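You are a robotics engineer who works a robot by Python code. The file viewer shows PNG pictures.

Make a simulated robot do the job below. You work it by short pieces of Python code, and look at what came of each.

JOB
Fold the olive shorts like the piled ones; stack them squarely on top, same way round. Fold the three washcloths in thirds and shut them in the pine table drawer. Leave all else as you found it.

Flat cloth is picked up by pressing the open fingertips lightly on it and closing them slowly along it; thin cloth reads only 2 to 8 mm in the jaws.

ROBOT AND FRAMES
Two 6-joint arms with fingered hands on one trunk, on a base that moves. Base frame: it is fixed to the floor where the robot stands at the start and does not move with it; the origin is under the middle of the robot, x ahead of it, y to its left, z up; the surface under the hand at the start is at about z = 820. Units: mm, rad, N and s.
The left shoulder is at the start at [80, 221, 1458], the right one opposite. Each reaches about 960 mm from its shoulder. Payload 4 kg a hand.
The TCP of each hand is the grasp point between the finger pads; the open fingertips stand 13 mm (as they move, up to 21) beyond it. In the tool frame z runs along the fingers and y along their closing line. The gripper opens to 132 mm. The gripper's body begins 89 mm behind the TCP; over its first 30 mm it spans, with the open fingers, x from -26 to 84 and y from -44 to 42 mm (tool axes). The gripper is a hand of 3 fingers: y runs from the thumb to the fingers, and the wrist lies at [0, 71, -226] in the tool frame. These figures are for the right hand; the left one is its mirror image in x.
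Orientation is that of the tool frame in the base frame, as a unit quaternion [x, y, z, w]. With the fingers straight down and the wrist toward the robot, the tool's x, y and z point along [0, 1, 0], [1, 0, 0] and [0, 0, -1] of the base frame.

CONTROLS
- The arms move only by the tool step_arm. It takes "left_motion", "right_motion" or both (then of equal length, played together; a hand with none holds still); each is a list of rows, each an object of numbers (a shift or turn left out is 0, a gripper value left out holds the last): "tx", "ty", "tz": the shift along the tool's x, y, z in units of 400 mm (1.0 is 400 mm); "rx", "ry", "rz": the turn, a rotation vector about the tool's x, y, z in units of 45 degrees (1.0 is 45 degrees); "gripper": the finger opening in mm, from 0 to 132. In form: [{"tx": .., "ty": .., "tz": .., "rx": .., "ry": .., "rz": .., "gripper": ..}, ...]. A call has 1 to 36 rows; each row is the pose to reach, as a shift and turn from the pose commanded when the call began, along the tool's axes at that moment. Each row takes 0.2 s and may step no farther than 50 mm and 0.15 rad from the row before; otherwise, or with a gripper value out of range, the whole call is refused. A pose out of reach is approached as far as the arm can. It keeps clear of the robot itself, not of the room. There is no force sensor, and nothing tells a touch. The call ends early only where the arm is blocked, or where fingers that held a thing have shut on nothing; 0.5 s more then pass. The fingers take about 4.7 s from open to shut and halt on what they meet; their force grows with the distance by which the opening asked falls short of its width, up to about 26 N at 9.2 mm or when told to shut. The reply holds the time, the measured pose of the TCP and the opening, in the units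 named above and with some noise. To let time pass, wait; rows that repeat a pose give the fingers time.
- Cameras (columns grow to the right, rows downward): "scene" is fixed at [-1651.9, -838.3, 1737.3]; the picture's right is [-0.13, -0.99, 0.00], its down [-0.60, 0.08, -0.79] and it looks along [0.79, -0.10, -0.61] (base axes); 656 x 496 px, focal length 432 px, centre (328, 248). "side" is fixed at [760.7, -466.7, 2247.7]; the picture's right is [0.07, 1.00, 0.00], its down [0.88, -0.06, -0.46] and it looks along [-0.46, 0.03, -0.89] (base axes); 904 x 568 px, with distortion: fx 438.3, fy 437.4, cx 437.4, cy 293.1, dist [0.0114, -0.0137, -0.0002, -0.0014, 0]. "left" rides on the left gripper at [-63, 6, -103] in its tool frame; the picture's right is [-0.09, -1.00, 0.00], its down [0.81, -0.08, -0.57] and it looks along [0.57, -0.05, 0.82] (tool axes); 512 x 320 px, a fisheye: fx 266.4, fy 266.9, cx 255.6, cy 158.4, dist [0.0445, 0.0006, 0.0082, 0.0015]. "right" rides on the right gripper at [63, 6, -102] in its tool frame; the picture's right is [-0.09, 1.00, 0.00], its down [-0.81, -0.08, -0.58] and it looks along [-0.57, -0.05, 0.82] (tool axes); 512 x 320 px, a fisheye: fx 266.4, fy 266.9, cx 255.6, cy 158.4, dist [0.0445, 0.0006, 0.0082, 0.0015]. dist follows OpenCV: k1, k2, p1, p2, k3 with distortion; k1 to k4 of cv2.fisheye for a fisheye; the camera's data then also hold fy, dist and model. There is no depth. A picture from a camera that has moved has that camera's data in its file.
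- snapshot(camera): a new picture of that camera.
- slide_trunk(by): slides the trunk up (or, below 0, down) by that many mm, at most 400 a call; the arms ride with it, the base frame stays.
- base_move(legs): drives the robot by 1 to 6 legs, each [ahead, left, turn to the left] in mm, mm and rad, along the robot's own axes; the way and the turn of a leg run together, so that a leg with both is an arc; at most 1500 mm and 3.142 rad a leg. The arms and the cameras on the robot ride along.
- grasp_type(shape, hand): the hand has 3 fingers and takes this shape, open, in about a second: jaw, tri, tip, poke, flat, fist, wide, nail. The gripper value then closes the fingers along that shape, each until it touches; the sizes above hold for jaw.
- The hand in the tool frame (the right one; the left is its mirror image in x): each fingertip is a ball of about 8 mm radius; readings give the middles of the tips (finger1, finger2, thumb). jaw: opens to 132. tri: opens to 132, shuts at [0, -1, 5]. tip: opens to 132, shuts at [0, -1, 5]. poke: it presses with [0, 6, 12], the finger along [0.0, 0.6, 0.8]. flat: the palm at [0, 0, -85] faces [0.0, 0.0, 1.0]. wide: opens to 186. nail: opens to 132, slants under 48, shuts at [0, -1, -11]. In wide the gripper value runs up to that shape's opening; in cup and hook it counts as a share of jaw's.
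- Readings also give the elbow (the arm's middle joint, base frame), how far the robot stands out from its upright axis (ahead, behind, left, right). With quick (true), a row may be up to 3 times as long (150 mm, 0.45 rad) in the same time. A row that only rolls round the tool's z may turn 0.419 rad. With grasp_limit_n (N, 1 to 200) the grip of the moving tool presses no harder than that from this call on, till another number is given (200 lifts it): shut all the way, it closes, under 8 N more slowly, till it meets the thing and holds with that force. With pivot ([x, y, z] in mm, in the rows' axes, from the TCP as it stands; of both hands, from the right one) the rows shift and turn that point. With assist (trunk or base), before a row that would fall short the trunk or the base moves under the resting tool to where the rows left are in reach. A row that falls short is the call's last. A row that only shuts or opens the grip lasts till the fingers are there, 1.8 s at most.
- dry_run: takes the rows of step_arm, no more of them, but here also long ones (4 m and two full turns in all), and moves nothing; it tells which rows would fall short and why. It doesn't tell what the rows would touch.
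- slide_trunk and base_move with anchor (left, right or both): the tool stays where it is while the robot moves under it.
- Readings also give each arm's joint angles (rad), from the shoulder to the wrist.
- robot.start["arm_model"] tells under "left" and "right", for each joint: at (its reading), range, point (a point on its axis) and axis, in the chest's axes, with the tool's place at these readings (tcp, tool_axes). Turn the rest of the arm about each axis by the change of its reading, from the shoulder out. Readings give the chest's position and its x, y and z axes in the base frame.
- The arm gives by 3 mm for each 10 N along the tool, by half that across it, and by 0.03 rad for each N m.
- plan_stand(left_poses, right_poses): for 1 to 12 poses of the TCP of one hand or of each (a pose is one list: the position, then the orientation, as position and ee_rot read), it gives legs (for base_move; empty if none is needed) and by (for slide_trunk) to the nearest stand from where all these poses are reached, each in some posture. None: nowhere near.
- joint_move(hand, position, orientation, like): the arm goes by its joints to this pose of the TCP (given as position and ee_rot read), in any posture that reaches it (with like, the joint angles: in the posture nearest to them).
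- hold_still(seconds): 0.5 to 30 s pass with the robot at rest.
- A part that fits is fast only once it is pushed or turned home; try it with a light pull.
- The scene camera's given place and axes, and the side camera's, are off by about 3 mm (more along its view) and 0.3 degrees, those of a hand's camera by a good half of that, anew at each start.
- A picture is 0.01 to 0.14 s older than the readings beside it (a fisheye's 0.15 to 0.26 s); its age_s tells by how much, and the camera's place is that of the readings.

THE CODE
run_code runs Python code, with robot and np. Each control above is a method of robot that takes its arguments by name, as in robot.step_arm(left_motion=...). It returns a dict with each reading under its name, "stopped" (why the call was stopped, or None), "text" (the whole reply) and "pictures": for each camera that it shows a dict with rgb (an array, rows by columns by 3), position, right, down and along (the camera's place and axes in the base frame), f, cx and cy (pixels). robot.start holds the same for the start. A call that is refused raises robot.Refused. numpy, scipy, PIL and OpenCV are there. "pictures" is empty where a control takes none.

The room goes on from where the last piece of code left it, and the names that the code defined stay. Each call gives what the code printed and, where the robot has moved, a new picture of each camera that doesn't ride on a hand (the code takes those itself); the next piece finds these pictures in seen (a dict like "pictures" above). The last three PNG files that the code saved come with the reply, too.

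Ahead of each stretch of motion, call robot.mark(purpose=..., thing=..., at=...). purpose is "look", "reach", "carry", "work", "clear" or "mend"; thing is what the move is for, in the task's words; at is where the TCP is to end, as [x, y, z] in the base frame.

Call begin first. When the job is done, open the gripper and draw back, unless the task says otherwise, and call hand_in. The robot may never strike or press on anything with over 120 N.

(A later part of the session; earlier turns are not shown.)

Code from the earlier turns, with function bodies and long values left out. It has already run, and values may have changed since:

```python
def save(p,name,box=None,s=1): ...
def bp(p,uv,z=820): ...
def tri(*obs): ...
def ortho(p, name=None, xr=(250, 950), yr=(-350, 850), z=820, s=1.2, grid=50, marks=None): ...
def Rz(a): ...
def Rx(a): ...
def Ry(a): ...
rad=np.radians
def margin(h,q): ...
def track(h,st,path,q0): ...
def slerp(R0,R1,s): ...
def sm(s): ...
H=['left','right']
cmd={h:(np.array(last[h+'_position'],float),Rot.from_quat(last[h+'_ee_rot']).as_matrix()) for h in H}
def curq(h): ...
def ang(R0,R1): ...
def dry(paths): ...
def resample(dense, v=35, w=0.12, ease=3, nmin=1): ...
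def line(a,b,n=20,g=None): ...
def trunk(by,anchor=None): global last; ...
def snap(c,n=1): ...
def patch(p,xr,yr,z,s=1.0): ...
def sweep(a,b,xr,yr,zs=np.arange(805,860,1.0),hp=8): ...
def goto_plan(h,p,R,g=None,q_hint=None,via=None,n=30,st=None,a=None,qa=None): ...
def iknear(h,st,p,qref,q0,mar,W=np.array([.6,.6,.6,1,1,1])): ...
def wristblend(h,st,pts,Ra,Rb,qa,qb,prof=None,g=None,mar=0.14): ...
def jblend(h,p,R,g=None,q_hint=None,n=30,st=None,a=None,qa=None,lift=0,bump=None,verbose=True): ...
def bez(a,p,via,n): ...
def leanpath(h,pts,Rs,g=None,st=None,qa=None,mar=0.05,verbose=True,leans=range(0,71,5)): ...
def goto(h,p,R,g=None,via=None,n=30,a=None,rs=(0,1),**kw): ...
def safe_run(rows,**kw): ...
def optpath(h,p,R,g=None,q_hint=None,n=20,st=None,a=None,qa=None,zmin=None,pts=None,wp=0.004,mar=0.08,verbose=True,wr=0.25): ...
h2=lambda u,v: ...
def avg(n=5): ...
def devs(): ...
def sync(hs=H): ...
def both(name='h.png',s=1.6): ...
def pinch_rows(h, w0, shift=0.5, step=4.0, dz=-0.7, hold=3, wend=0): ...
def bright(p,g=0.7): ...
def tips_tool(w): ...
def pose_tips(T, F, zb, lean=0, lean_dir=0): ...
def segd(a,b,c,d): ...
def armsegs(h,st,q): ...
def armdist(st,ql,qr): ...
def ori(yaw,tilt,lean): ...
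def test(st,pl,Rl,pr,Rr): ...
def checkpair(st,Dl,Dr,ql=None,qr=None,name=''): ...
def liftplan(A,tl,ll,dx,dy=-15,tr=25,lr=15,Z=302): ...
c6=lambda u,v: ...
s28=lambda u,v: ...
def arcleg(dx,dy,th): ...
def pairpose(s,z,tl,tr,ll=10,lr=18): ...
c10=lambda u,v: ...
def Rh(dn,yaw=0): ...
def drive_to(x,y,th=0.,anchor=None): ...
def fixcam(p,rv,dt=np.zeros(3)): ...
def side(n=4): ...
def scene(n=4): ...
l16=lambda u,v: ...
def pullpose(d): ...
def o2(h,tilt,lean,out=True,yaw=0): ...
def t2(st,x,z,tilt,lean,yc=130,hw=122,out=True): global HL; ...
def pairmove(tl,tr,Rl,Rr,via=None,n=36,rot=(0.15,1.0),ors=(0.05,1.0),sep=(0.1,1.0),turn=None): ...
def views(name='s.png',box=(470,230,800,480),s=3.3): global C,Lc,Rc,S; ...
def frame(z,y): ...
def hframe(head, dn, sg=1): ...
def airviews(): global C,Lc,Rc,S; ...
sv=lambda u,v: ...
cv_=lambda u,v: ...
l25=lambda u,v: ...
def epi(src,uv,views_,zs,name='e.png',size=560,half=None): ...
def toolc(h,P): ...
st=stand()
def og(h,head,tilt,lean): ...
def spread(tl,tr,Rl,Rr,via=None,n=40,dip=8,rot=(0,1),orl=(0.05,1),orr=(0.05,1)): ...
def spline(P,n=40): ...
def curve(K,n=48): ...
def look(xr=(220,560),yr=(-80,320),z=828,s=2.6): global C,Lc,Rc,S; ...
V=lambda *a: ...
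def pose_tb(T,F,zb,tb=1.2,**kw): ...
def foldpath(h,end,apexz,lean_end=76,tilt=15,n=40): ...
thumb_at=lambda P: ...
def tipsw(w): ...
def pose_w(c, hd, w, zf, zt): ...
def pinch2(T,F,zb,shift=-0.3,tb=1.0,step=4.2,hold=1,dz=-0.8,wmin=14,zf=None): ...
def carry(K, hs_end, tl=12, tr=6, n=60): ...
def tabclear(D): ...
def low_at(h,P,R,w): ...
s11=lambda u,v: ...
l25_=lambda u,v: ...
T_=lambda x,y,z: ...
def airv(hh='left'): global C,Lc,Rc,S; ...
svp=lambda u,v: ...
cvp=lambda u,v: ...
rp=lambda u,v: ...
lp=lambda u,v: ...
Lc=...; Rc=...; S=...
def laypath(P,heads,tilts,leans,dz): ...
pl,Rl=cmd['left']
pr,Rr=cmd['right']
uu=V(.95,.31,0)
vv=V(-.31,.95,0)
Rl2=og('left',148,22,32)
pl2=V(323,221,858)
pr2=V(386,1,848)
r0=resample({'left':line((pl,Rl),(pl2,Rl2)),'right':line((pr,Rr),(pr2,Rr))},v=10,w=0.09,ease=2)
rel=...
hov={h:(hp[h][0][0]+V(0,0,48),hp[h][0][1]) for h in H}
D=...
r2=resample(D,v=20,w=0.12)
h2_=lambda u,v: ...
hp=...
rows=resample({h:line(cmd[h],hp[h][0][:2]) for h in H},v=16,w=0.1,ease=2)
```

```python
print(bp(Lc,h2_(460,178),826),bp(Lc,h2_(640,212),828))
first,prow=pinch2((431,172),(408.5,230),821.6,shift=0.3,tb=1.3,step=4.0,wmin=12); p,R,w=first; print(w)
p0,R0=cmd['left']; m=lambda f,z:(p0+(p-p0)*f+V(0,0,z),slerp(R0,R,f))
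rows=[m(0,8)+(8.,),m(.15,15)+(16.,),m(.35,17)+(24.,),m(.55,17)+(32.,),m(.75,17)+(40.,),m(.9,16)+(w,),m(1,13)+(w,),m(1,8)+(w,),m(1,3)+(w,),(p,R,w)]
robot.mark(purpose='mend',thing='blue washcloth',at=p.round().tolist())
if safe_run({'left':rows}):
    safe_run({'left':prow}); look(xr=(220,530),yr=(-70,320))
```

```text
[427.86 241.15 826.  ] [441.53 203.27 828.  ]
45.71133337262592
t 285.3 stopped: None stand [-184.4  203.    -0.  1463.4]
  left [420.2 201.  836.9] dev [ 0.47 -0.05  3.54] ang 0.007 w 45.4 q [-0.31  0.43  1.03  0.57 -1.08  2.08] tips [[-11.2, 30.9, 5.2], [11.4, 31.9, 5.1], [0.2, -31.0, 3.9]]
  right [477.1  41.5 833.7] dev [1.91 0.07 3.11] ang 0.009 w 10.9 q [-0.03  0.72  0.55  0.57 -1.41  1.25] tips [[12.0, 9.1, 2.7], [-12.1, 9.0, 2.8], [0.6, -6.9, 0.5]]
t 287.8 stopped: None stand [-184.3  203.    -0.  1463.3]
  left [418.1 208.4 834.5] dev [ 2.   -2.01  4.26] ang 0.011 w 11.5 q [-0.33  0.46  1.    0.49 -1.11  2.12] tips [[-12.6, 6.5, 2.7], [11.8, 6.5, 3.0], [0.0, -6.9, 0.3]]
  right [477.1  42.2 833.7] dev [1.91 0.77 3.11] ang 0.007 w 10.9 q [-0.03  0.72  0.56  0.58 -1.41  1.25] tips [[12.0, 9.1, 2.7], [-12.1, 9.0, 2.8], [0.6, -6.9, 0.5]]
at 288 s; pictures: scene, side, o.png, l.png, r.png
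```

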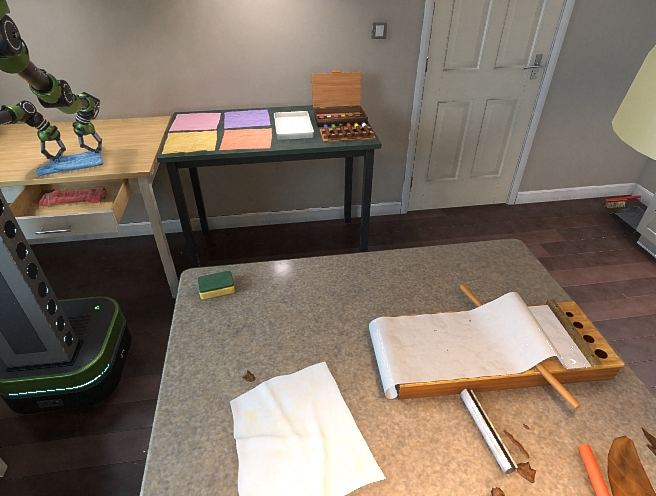

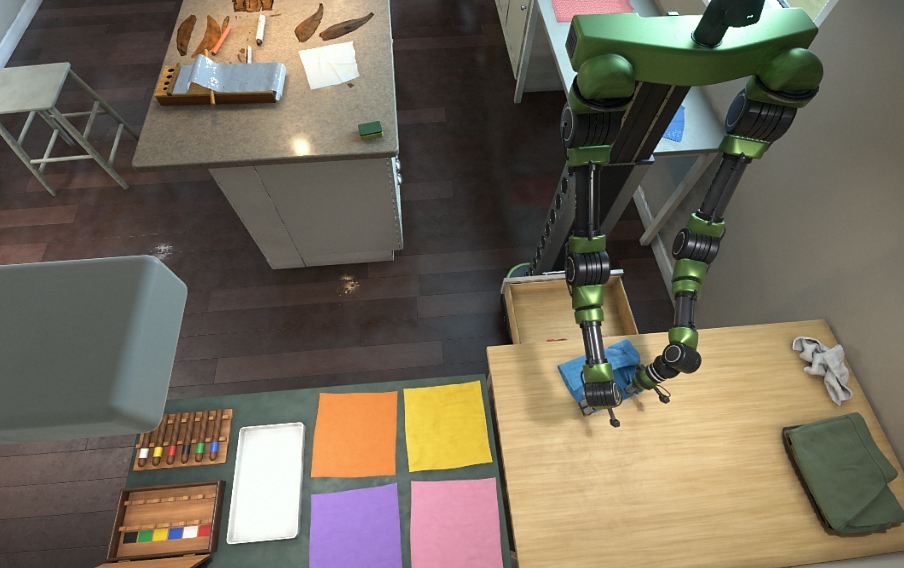

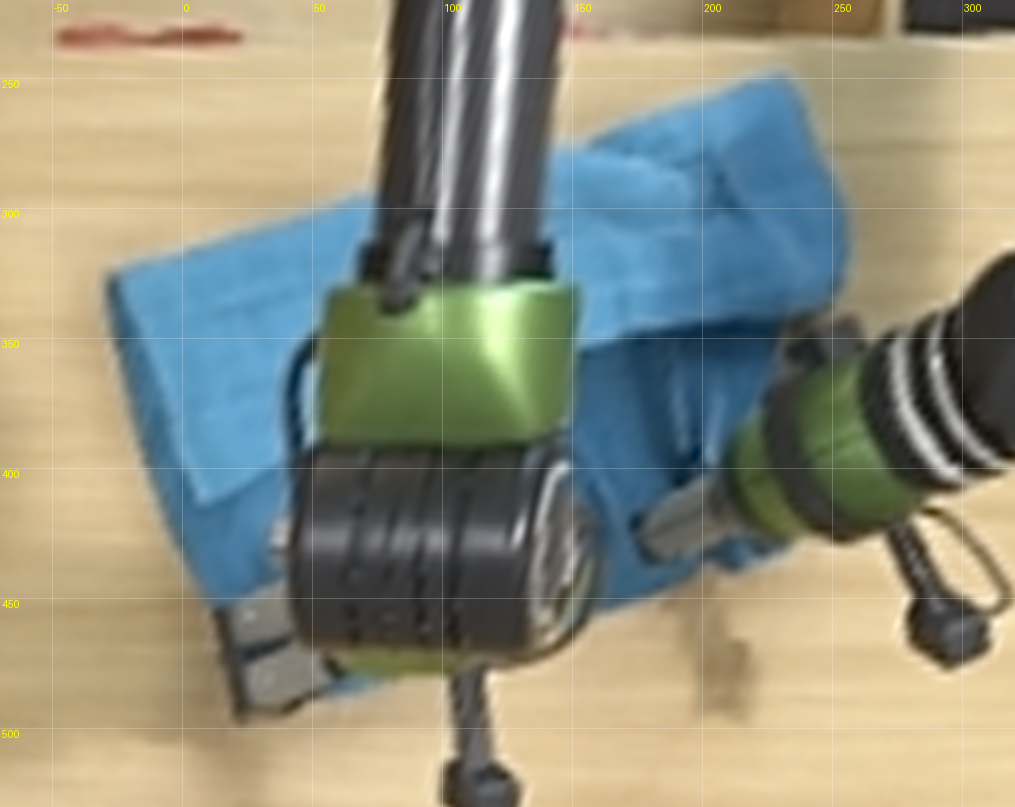

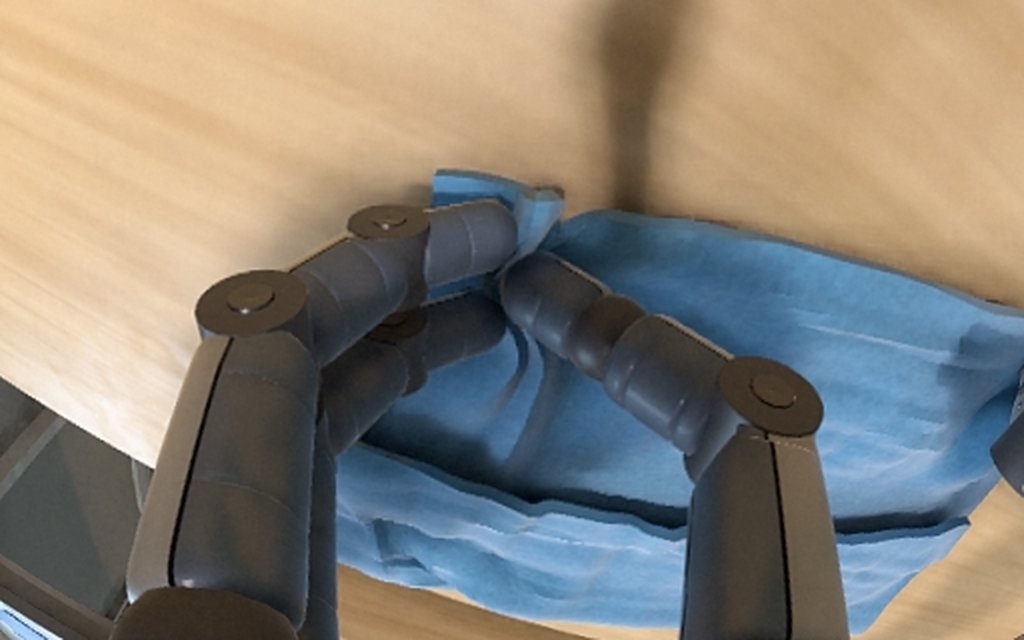

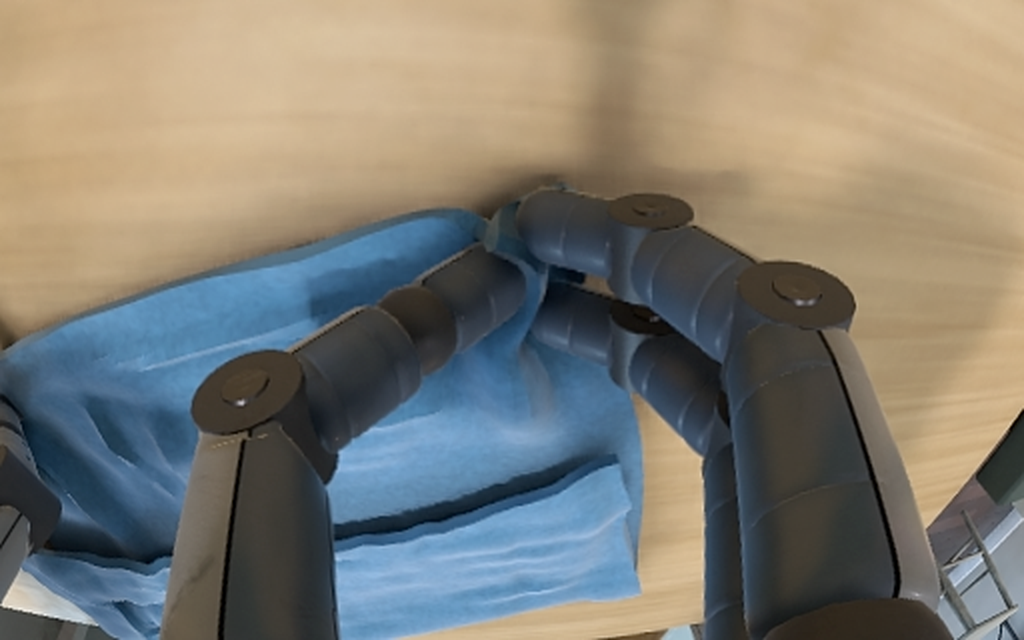

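```python
def foldpath(h,end,apexz,lean_end=70,tilt=0,yaw=0,n=40):
    p0,R0=cmd[h]; end=np.array(end,float); out=[]; sg=1 if h=='right' else -1; Z=Rz(rad(yaw))
    K=[(0,p0[2],0),(.13,p0[2]+.47*(apexz-p0[2]),.10),(.31,p0[2]+.85*(apexz-p0[2]),.30),(.52,apexz,.55),(.71,end[2]+.76*(apexz-end[2]),.78),(.88,end[2]+.3*(apexz-end[2]),.94),(1,end[2],1)]
    for f,z,l in curve(K,n):
        p=p0+(end-p0)*f; p[2]=z
        out.append((p,Z@Ry(-rad(lean_end*l))@Rx(sg*rad(tilt*min(1,l*1.3)))@Z.T@R0,None))
    return out
for tl_,le in ((0,70),(5,70),(0,60)):
    D={'left':foldpath('left',(324,175,864),884,lean_end=le,tilt=tl_,yaw=19),'right':foldpath('right',(373,11,863),885,lean_end=le,tilt=0,yaw=17)}
    ql,qr,ok=checkpair(st,D['left'],D['right']); print(ql,qr,tabclear(D))
D={'left':foldpath('left',(324,175,864),884,lean_end=70,tilt=0,yaw=19),'right':foldpath('right',(373,11,863),885,lean_end=70,tilt=0,yaw=17)}
rows=resample(D,v=16,w=0.1); print(dry(rows))
```

```text
errL 0.570 errR 0.001 marL [0.9  1.12 0.98 1.33 0.88 0.  ] marR [1.6  0.99 0.54 1.41 0.47 1.7 ] dist 128
[-0.97  0.01  1.24 -1.53 -0.68  3.  ] [ 0.27 -0.17  1.41  1.45 -1.12  0.02] (np.float64(52.4), np.float64(165.2))
 errL 0.621 errR 0.001 marL [0.92 1.08 0.97 1.27 0.88 0.  ] marR [1.6  0.99 0.54 1.41 0.47 1.7 ] dist 137
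[-0.95 -0.04  1.28 -1.59 -0.58  3.  ] [ 0.27 -0.17  1.41  1.45 -1.12  0.02] (np.float64(52.4), np.float64(160.1))
 errL 0.227 errR 0.001 marL [0.97 1.11 0.98 1.74 0.87 0.  ] marR [1.63 0.98 0.54 1.62 0.46 1.69] dist 138
[-0.9  -0.04  1.41 -1.12 -0.61  3.  ] [ 0.24 -0.17  1.53  1.24 -1.12  0.32] (np.float64(52.4), np.float64(197.8))
left hand would fall short: row 12, 13, 14, 15 (row 12: joint 6 at its end (1 is at the shoulder); short by 3.0 mm and 0.035 rad; another posture of the arm reaches the last pose; with assist the robot looks for a place from which the rows are in reach)
left fingertips at the last pose, as now bent (base frame): [[327.0, 186.0, 874.0], [320.0, 182.0, 851.0], [327.0, 170.0, 864.0]]
right fingertips at the last pose, as now bent (base frame): [[382.0, 3.0, 873.0], [373.0, 3.0, 850.0], [372.0, 19.0, 863.0]]
at 288 s; pictures: scene, side
```

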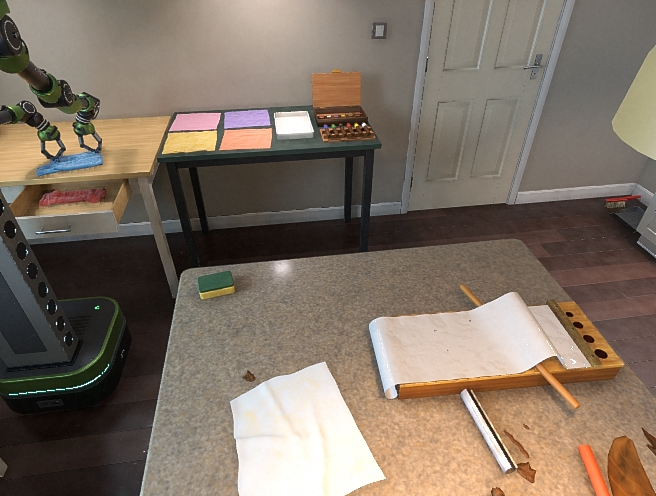

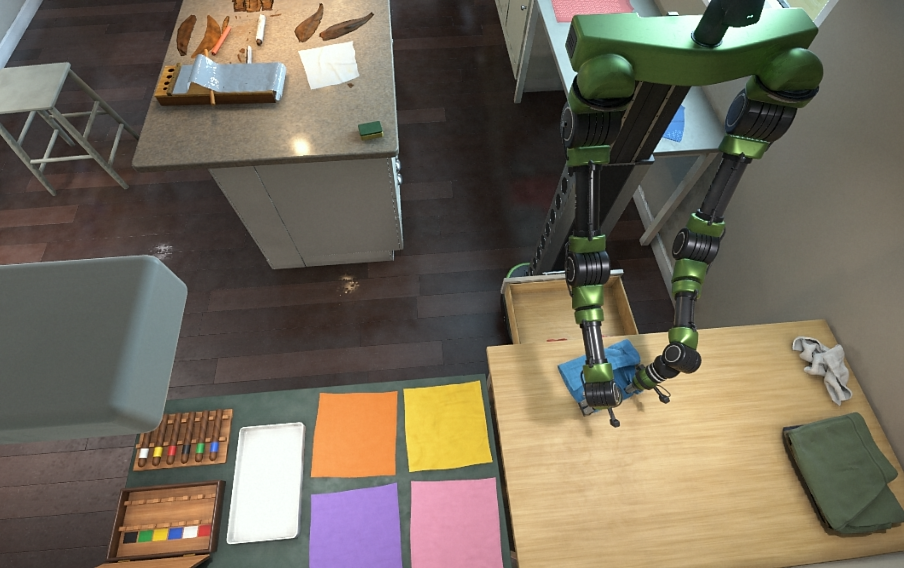

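```python
def foldpath2(h,end,apexz,Rend,n=40):
    p0,R0=cmd[h]; end=np.array(end,float); out=[]
    K=[(0,p0[2],0),(.13,p0[2]+.47*(apexz-p0[2]),.10),(.31,p0[2]+.85*(apexz-p0[2]),.30),(.52,apexz,.55),(.71,end[2]+.76*(apexz-end[2]),.78),(.88,end[2]+.3*(apexz-end[2]),.94),(1,end[2],1)]
    for f,z,l in curve(K,n):
        p=p0+(end-p0)*f; p[2]=z; out.append((p,slerp(R0,Rend,np.clip(l,0,1)),None))
    return out
Rid=Rz(rad(19))@og('left',90,0,90); res=[]
for yaw in (-20,-10,0,10,19,28):
    for ln in (50,60,70):
        for rl in (0,10,20,30):
            Re=Rz(rad(yaw))@og('left',90-rl,0,ln)
            P_=foldpath2('left',(324,175,864),884,Re,n=20); qs,es=track('left',st,P_,curq('left'))
            if es.max()<3e-3 and min(margin('left',q).min() for q in qs)>0.04:
                res.append((round(np.degrees(ang(Re,Rid))),yaw,ln,rl,round(np.abs(np.diff(qs,axis=0)).max(),2),qs[-1].round(2).tolist(),round(armdist(st,qs[-1],qr))))
res.sort()
for r in res[:14]: print(r)
```

```text
(25, 10, 70, 10, np.float64(0.17), [-0.8, -0.15, 1.44, -1.13, -0.24, 2.88], 170)
(28, 0, 70, 0, np.float64(0.72), [-0.69, -0.2, 1.44, 2.65, -0.06, -0.85], 170)
(28, 19, 70, 20, np.float64(0.12), [-0.87, -0.09, 1.41, -0.97, -0.49, 2.69], 155)
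(29, 28, 70, 20, np.float64(0.13), [-0.93, -0.01, 1.33, -1.09, -0.66, 2.88], 139)
(30, 0, 70, 10, np.float64(0.1), [-0.69, -0.2, 1.48, 0.52, -0.1, 1.13], 170)
(31, 10, 60, 0, np.float64(0.12), [-0.77, -0.16, 1.52, -0.71, -0.25, 2.69], 169)
(31, 10, 70, 20, np.float64(0.09), [-0.8, -0.15, 1.47, -0.67, -0.32, 2.3], 170)
(32, 19, 60, 10, np.float64(0.1), [-0.83, -0.1, 1.5, -0.75, -0.47, 2.68], 154)
(32, 28, 60, 10, np.float64(0.12), [-0.89, -0.04, 1.43, -0.94, -0.63, 2.95], 139)
(34, 10, 60, 10, np.float64(0.08), [-0.75, -0.16, 1.55, -0.33, -0.35, 2.18], 169)
(35, -10, 70, 0, np.float64(0.25), [-0.56, -0.22, 1.46, 1.7, -0.34, 0.0], 170)
(35, 0, 60, 0, np.float64(0.09), [-0.66, -0.2, 1.56, 0.5, -0.21, 1.4], 170)
(36, 0, 70, 20, np.float64(0.09), [-0.69, -0.2, 1.52, 0.23, -0.24, 1.29], 170)
(36, 19, 60, 20, np.float64(0.07), [-0.82, -0.1, 1.52, -0.51, -0.55, 2.33], 154)
at 288 s; pictures: none, as the robot has not moved
```

```python
D={'left':foldpath2('left',(324,175,862),884,Rz(rad(14))@og('left',77,0,65)),'right':foldpath2('right',(373,11,862),885,Rz(rad(19))@og('right',82,0,68))}
ql,qr,ok=checkpair(st,D['left'],D['right']); print(ql,qr,tabclear(D))
rows=resample(D,v=15,w=0.1)
if ok:
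    robot.mark(purpose='work',thing='blue washcloth',at=[324,175,862])
    if safe_run(rows): look(xr=(220,480),yr=(-70,320))
```

```text
errL 0.001 errR 0.001 marL [1.05 1.02 0.95 2.1  0.86 0.44] marR [1.54 1.05 0.54 1.63 0.45 1.72] dist 150
[-0.81 -0.13  1.48 -0.77 -0.36  2.57] [ 0.33 -0.1   1.4   1.24 -1.33 -0.05] (np.float64(52.4), np.float64(171.0))
t 291.6 stopped: None stand [-184.3  203.    -0.  1463.2]
  left [324.  175.7 861.4] dev [ 0.   0.7 -0.6] ang 0.005 w 9.0 q [-0.8  -0.12  1.46 -0.74 -0.35  2.54] tips [[-12.6, 6.5, 2.7], [11.9, 7.6, 2.3], [0.2, -6.2, 0.3]]
  right [373.2  11.1 862. ] dev [ 0.2  0.1 -0. ] ang 0.006 w 10.1 q [ 0.32 -0.09  1.38  1.24 -1.32 -0.05] tips [[12.2, 7.4, 2.9], [-11.6, 8.0, 3.2], [0.6, -6.9, 0.5]]
at 292 s; pictures: scene, side, o.png, l.png, r.png
```

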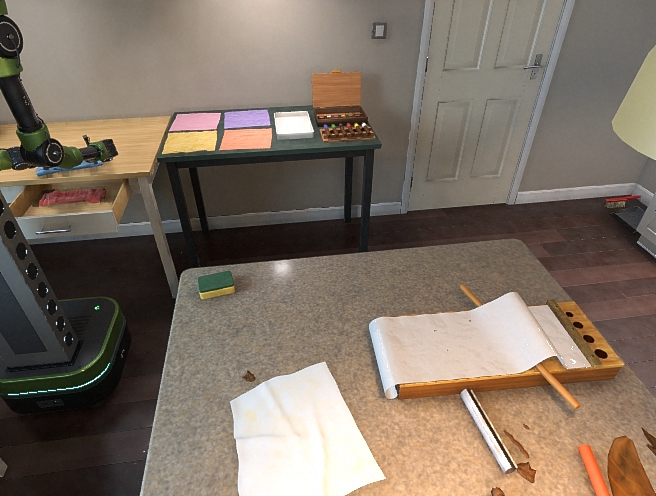

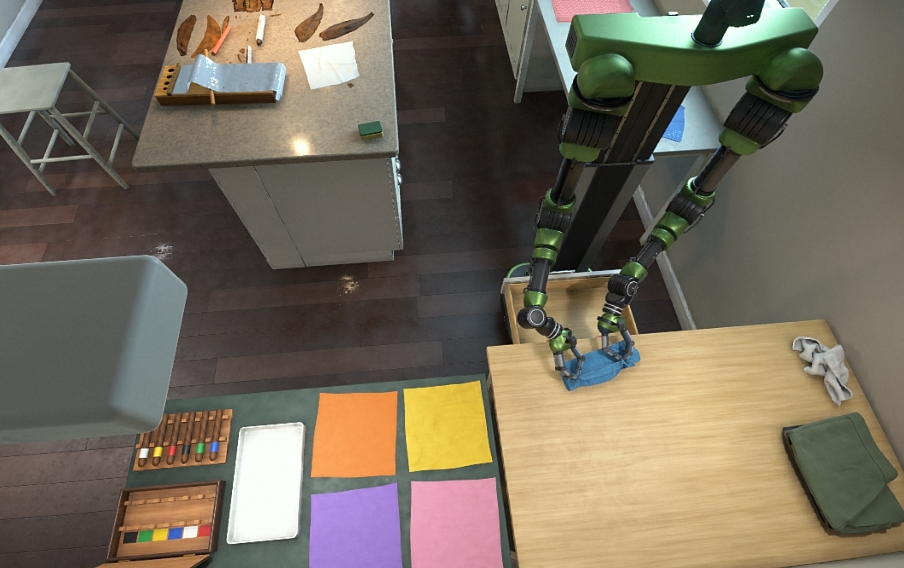

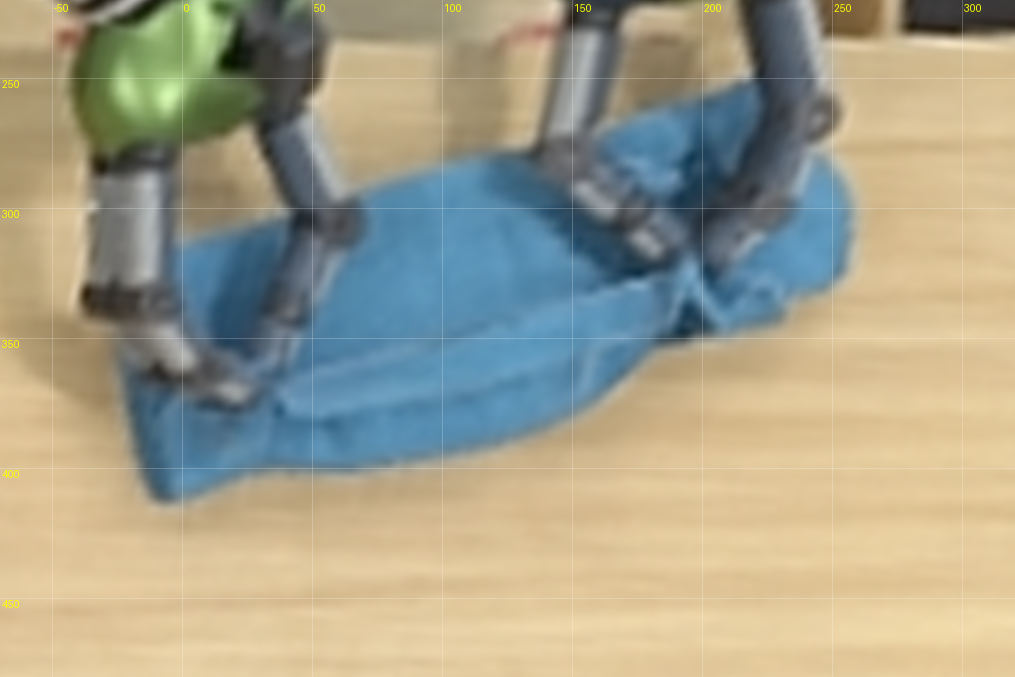

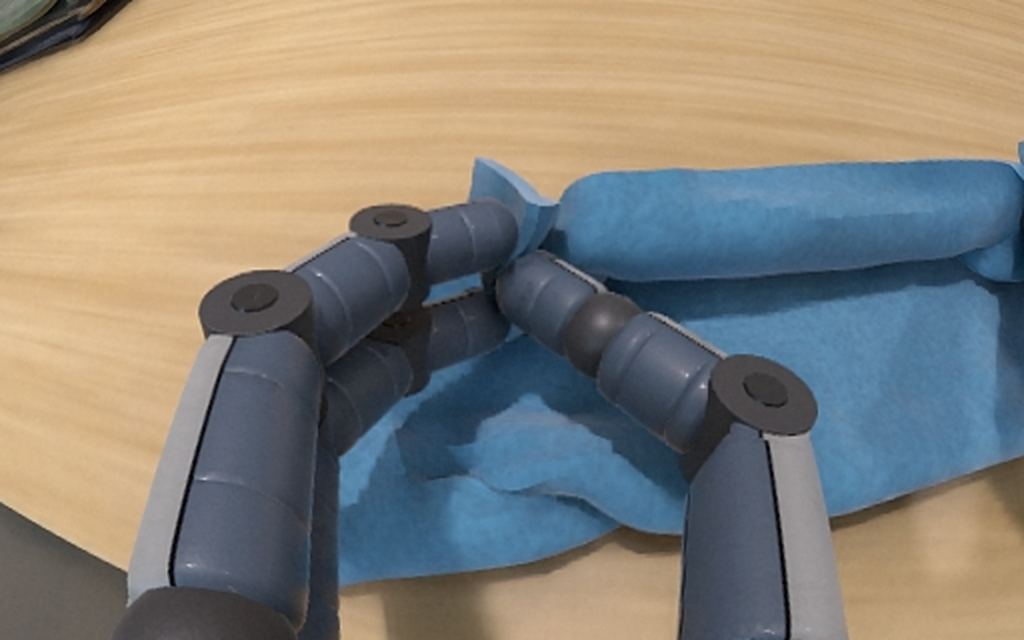

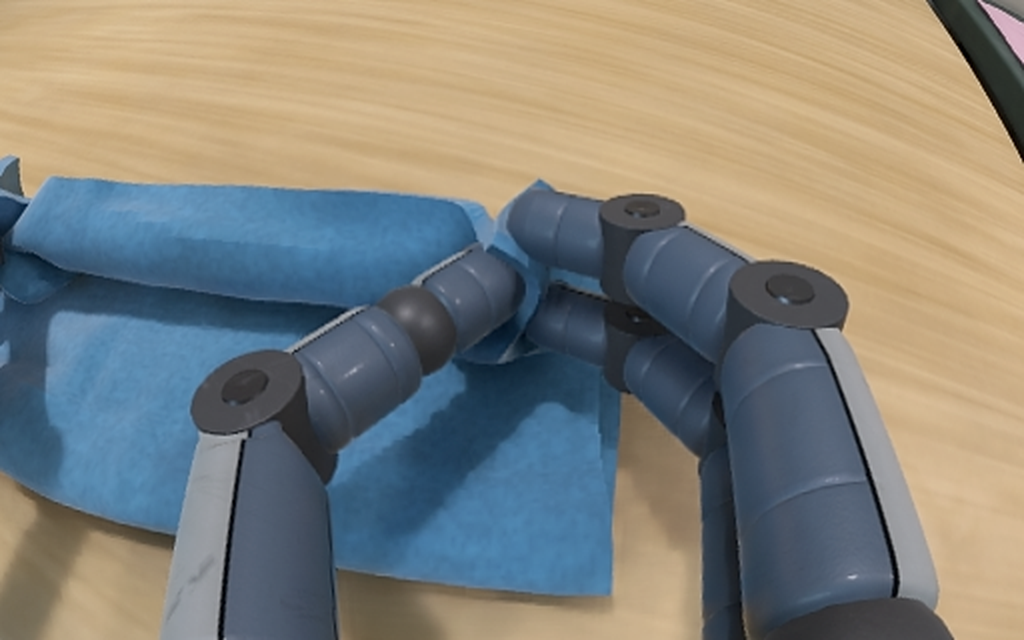

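```python
rel={}
for h,sg in (('left',1),('right',-1)):
    p,R=cmd[h]; o=vv*sg
    rel[h]=[(p-uu*4+V(0,0,-1),R,None),(p-uu*10+V(0,0,-2),R,None),(p-uu*13+V(0,0,-3),R,None),(p-uu*15+V(0,0,-2)+o*2,R,16.),(p-uu*18+V(0,0,-1)+o*5,R,22.),(p-uu*23+V(0,0,1)+o*8,R,28.),(p-uu*33+V(0,0,4)+o*10,R,34.)]
hov={'right':(V(345,12,910),Rz(rad(18))@og('right',90,0,22)),'left':(V(290,190,910),Rz(rad(18))@og('left',90,0,22))}
D={h:goto(h,*hov[h],g=62.,a=rel[h][-1][:2],via=rel[h][-1][0]-uu*45+V(0,0,28),rs=(0.15,1)) for h in H}
rows=resample(D,v=20,w=0.11); print(len(rows['left']))
robot.mark(purpose='clear',thing='blue washcloth',at=hov['left'][0].tolist())
if safe_run({h:rel[h]+rows[h] for h in H}): look(xr=(220,480),yr=(-70,320),z=835)
```

```text
left lean 0 err 0.000 q [-0.58 -0.09  1.87  0.21 -1.03  2.3 ] margins [0.93 0.94 0.69 1.99 1.03 0.29] OK
right lean 0 err 0.001 q [ 0.16  0.03  1.74  0.8  -1.75  1.12] margins [1.43 0.94 0.77 1.65 0.28 1.96] OK
11
t 295.9 stopped: None stand [-184.4  203.    -0.  1463.2]
  left [290.1 191.1 910.1] dev [0.1 1.1 0.1] ang 0.002 w 61.3 q [-0.58 -0.08  1.86  0.22 -1.02  2.28] tips [[-12.5, 38.3, 5.9], [10.9, 38.4, 5.1], [0.4, -39.4, 3.6]]
  right [344.2  12.6 910.6] dev [-0.8  0.6  0.6] ang 0.002 w 61.3 q [ 0.15  0.04  1.73  0.79 -1.75  1.11] tips [[12.0, 39.1, 5.4], [-12.5, 38.7, 5.6], [0.2, -40.1, 3.9]]
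at 296 s; pictures: scene, side, o.png, l.png, r.png
```

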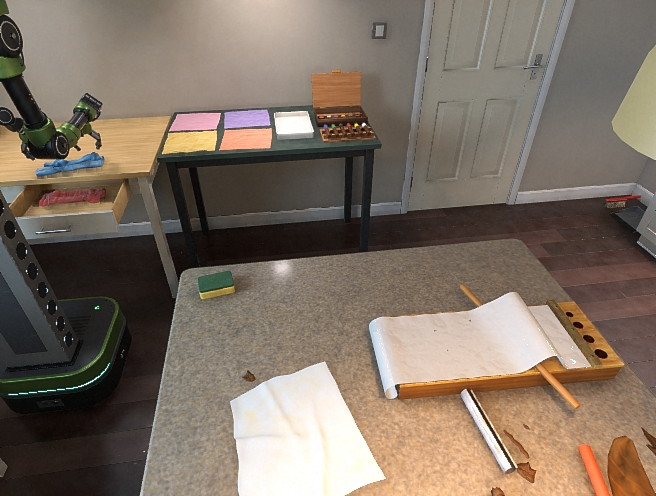

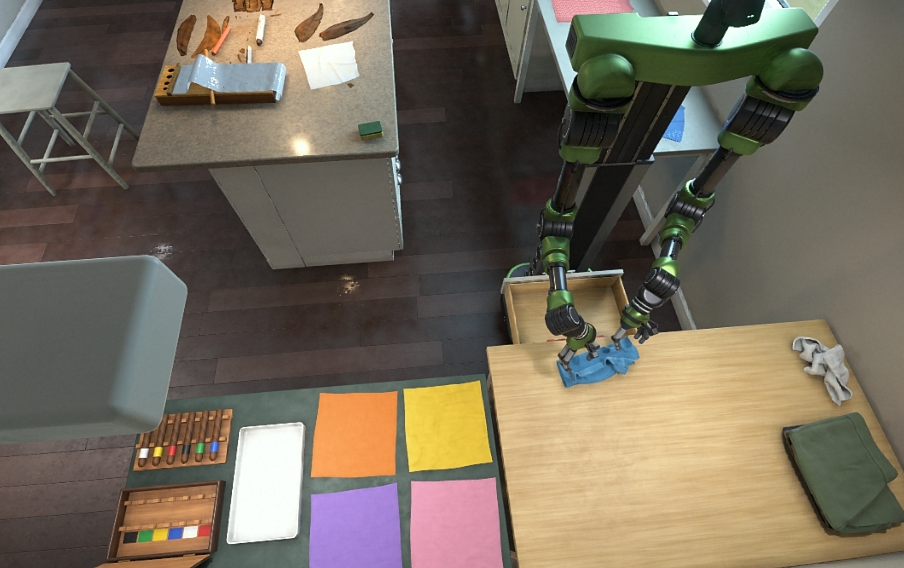

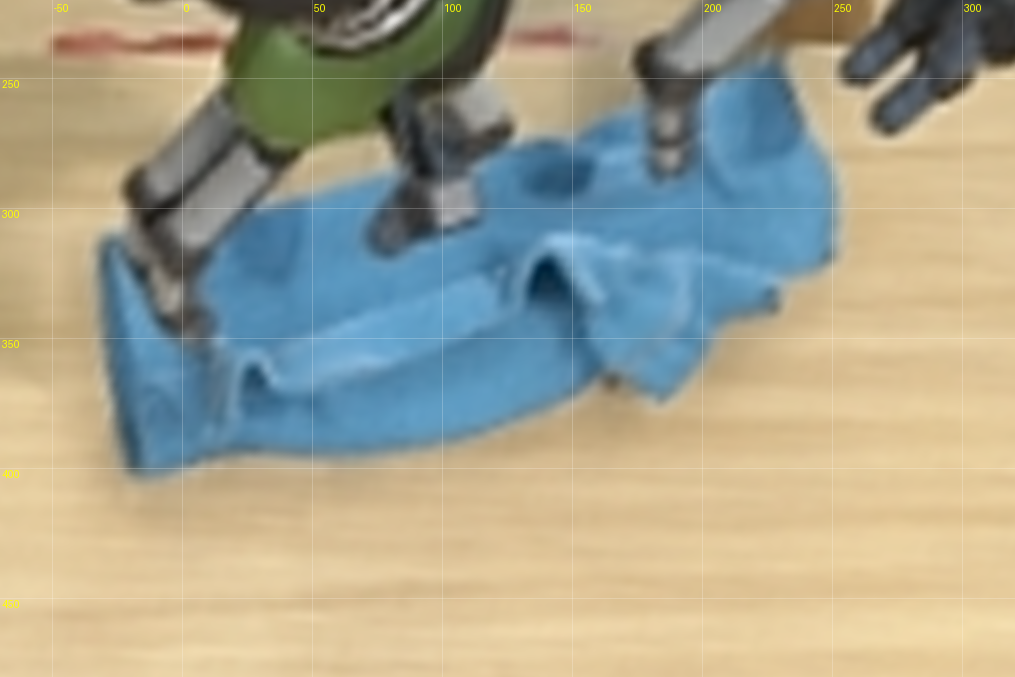

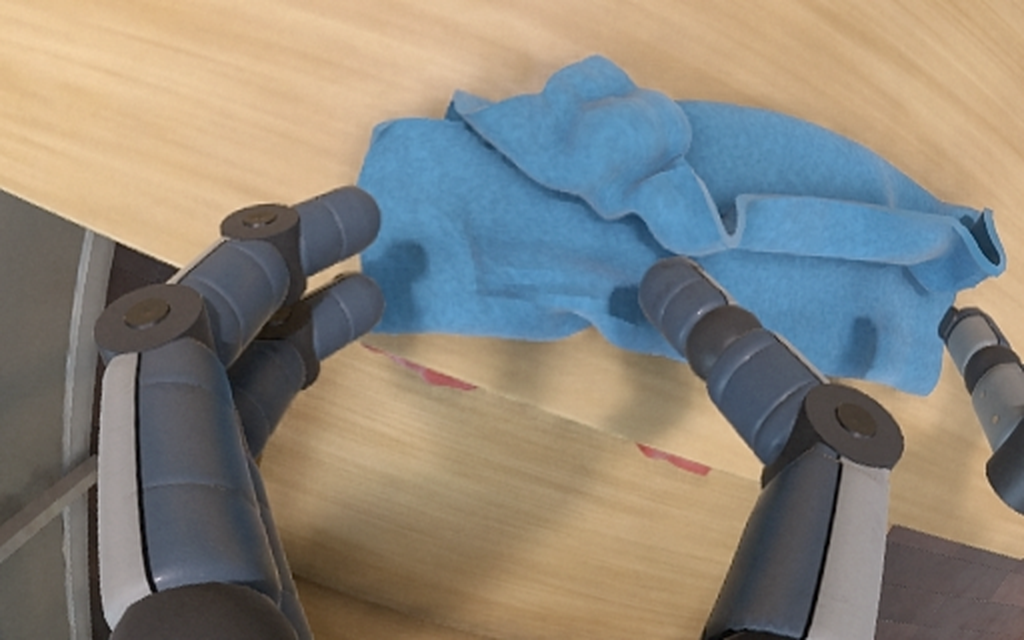

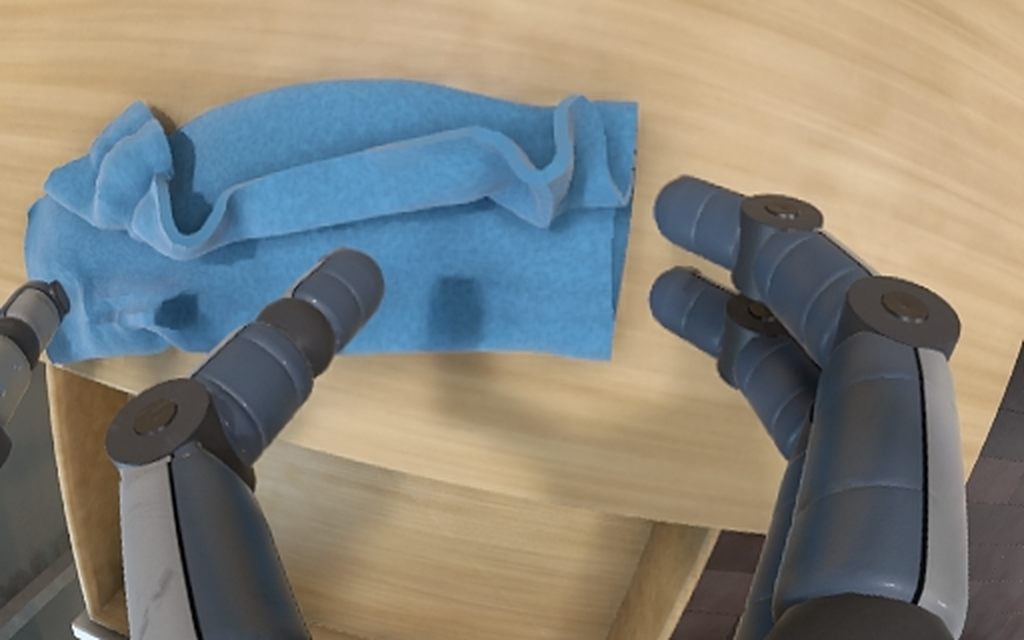

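```python
for nm,a,b in [('Ltip',(597,57),(141,102)),('Rtip',(988,208),(582,97)),('Lkink',(733,247),(186,257)),('Rkink',(1000,268),(548,222)),('Lkink2',(740,197),(228,188)),('Lkink0',(685,157),(160,175)),('fold2 L',(457,92),(48,182)),('inner L',(378,125),(28,210)),('Lside',(610,218),(130,228)),('hem mid R',(950,213),(478,128))]:
    X,e=tri((Lc,h2_(*a)),(Rc,h2_(*b))); print(nm,X.round(),np.round(e,1))
save(bright(Lc,.7),'l.png',(170,15,400,180),5.5); save(bright(Rc,.7),'r.png',(0,30,340,190),4); save(bright(S,.7),'s.png',(550,332,650,395),13)
```

```text
Ltip [373. 188. 830.] [1.6 1.6]
Rtip [400.   4. 851.] [1. 1.]
Lkink [323. 126. 869.] [1.2 1.2]
Rkink [364.   9. 876.] [6. 6.]
Lkink2 [345. 123. 850.] [1.4 1.4]
Lkink0 [346. 150. 857.] [0.9 0.9]
fold2 L [335. 227. 845.] [1. 1.]
inner L [316. 251. 837.] [0.6 0.6]
Lside [320. 165. 853.] [3.9 3.9]
hem mid R [382.  34. 860.] [0.4 0.4]
at 296 s; pictures: l.png, r.png, s.png
```

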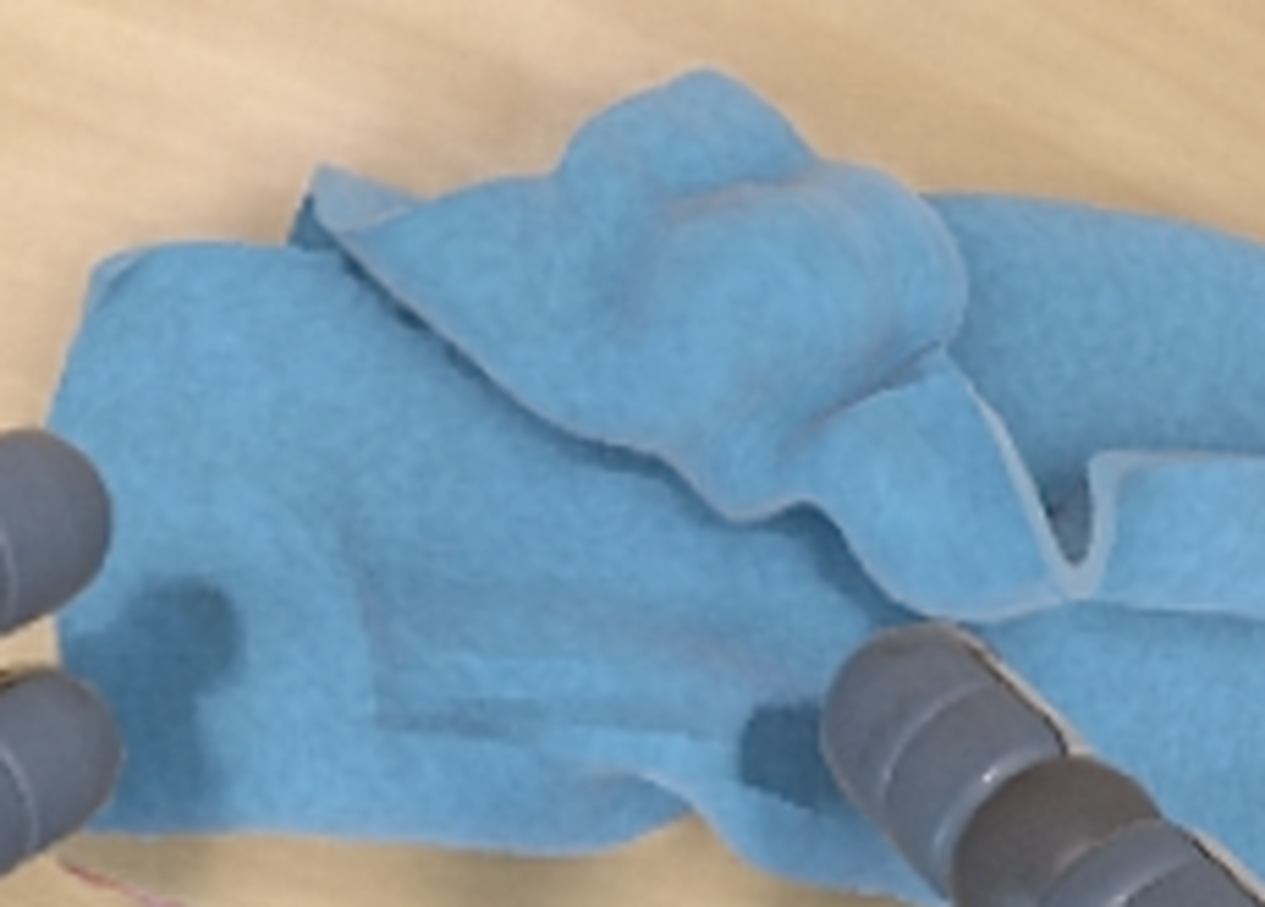

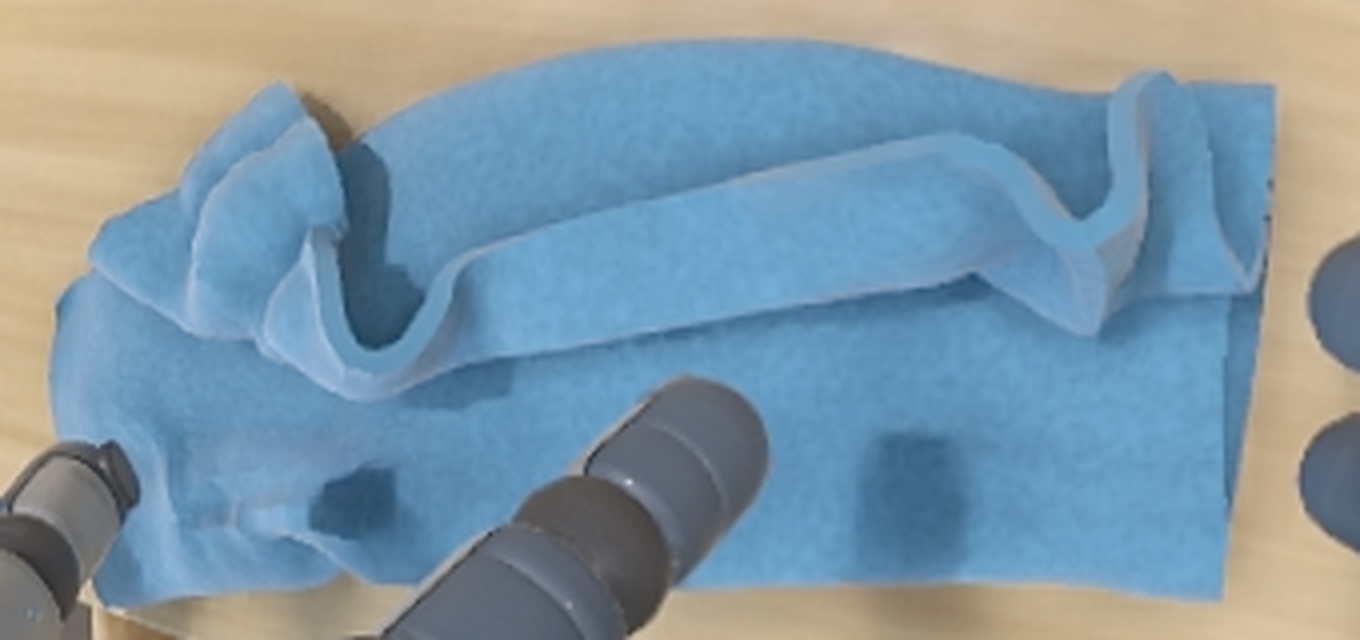

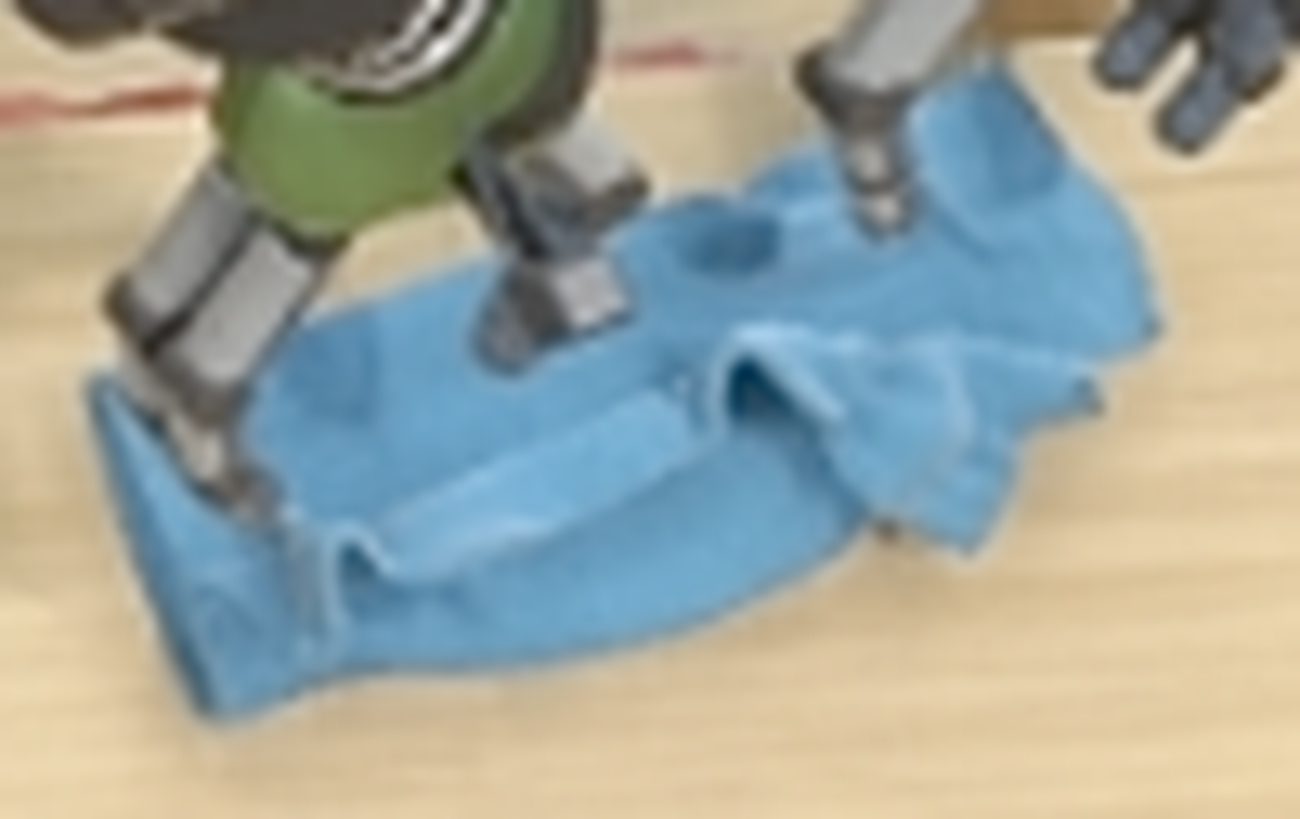

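```python
def pose3(T,F):
    T=V(*T); F=V(*F); d=F-T; w=np.linalg.norm(d)-16.5
    p,R=pose_w((T[:2]+F[:2])/2,np.degrees(np.arctan2(d[1],d[0])),w,F[2]-8,T[2]-8); return p,R,float(w)
gR=pose3((391,20,853),(382,-25,856)); gL=pose3((377,157,832),(349,210,857)); print(gR[0],gR[2],gL[0],gL[2])
D={'right':goto('right',gR[0],gR[1],g=gR[2],via=[V(380,0,925),gR[0]+V(6,2,40)],rs=(0,.7)),'left':goto('left',gL[0],gL[1],g=gL[2],via=[V(345,180,930),gL[0]+V(12,-12,50)],rs=(0,.7))}
ql,qr,ok=checkpair(st,D['left'],D['right'])
rows=resample(D,v=15,w=0.1); print(len(rows['left']))
robot.mark(purpose='mend',thing='blue washcloth',at=gL[0].round().tolist())
if ok and safe_run(rows): look(xr=(220,480),yr=(-70,320),z=840)
```

```text
[386.52  -2.39 858.  ] 29.489129150267672 [363.74 182.11 848.68] 48.446131524518066
right lean 0 err 0.001 q [ 0.06  0.27  1.35  0.59 -1.54  1.71] margins [1.73 1.22 0.85 2.09 0.27 1.23] OK
left lean 0 err 0.001 q [-0.5   0.48  1.02  0.16 -1.27  2.53] margins [1.3  1.15 0.75 2.67 0.62 0.44] OK
 errL 0.001 errR 0.001 marL [1.28 1.06 0.69 2.66 0.62 0.44] marR [1.71 1.18 0.83 2.07 0.25 1.23] dist 125
12
t 298.7 stopped: None stand [-184.4  203.    -0.  1463.2]
  left [364.2 182.8 848. ] dev [ 0.46  0.69 -0.68] ang 0.004 w 49.0 q [-0.5   0.49  1.    0.16 -1.25  2.52] tips [[-12.0, 31.8, 6.3], [12.8, 31.7, 4.7], [-0.6, -33.5, 3.9]]
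  right [386.9  -2.  858. ] dev [ 0.38  0.39 -0.  ] ang 0.004 w 29.1 q [ 0.06  0.28  1.34  0.59 -1.53  1.71] tips [[11.6, 21.6, 4.9], [-11.6, 23.1, 5.6], [0.0, -24.7, 3.2]]
at 299 s; pictures: scene, side, o.png, l.png, r.png
```

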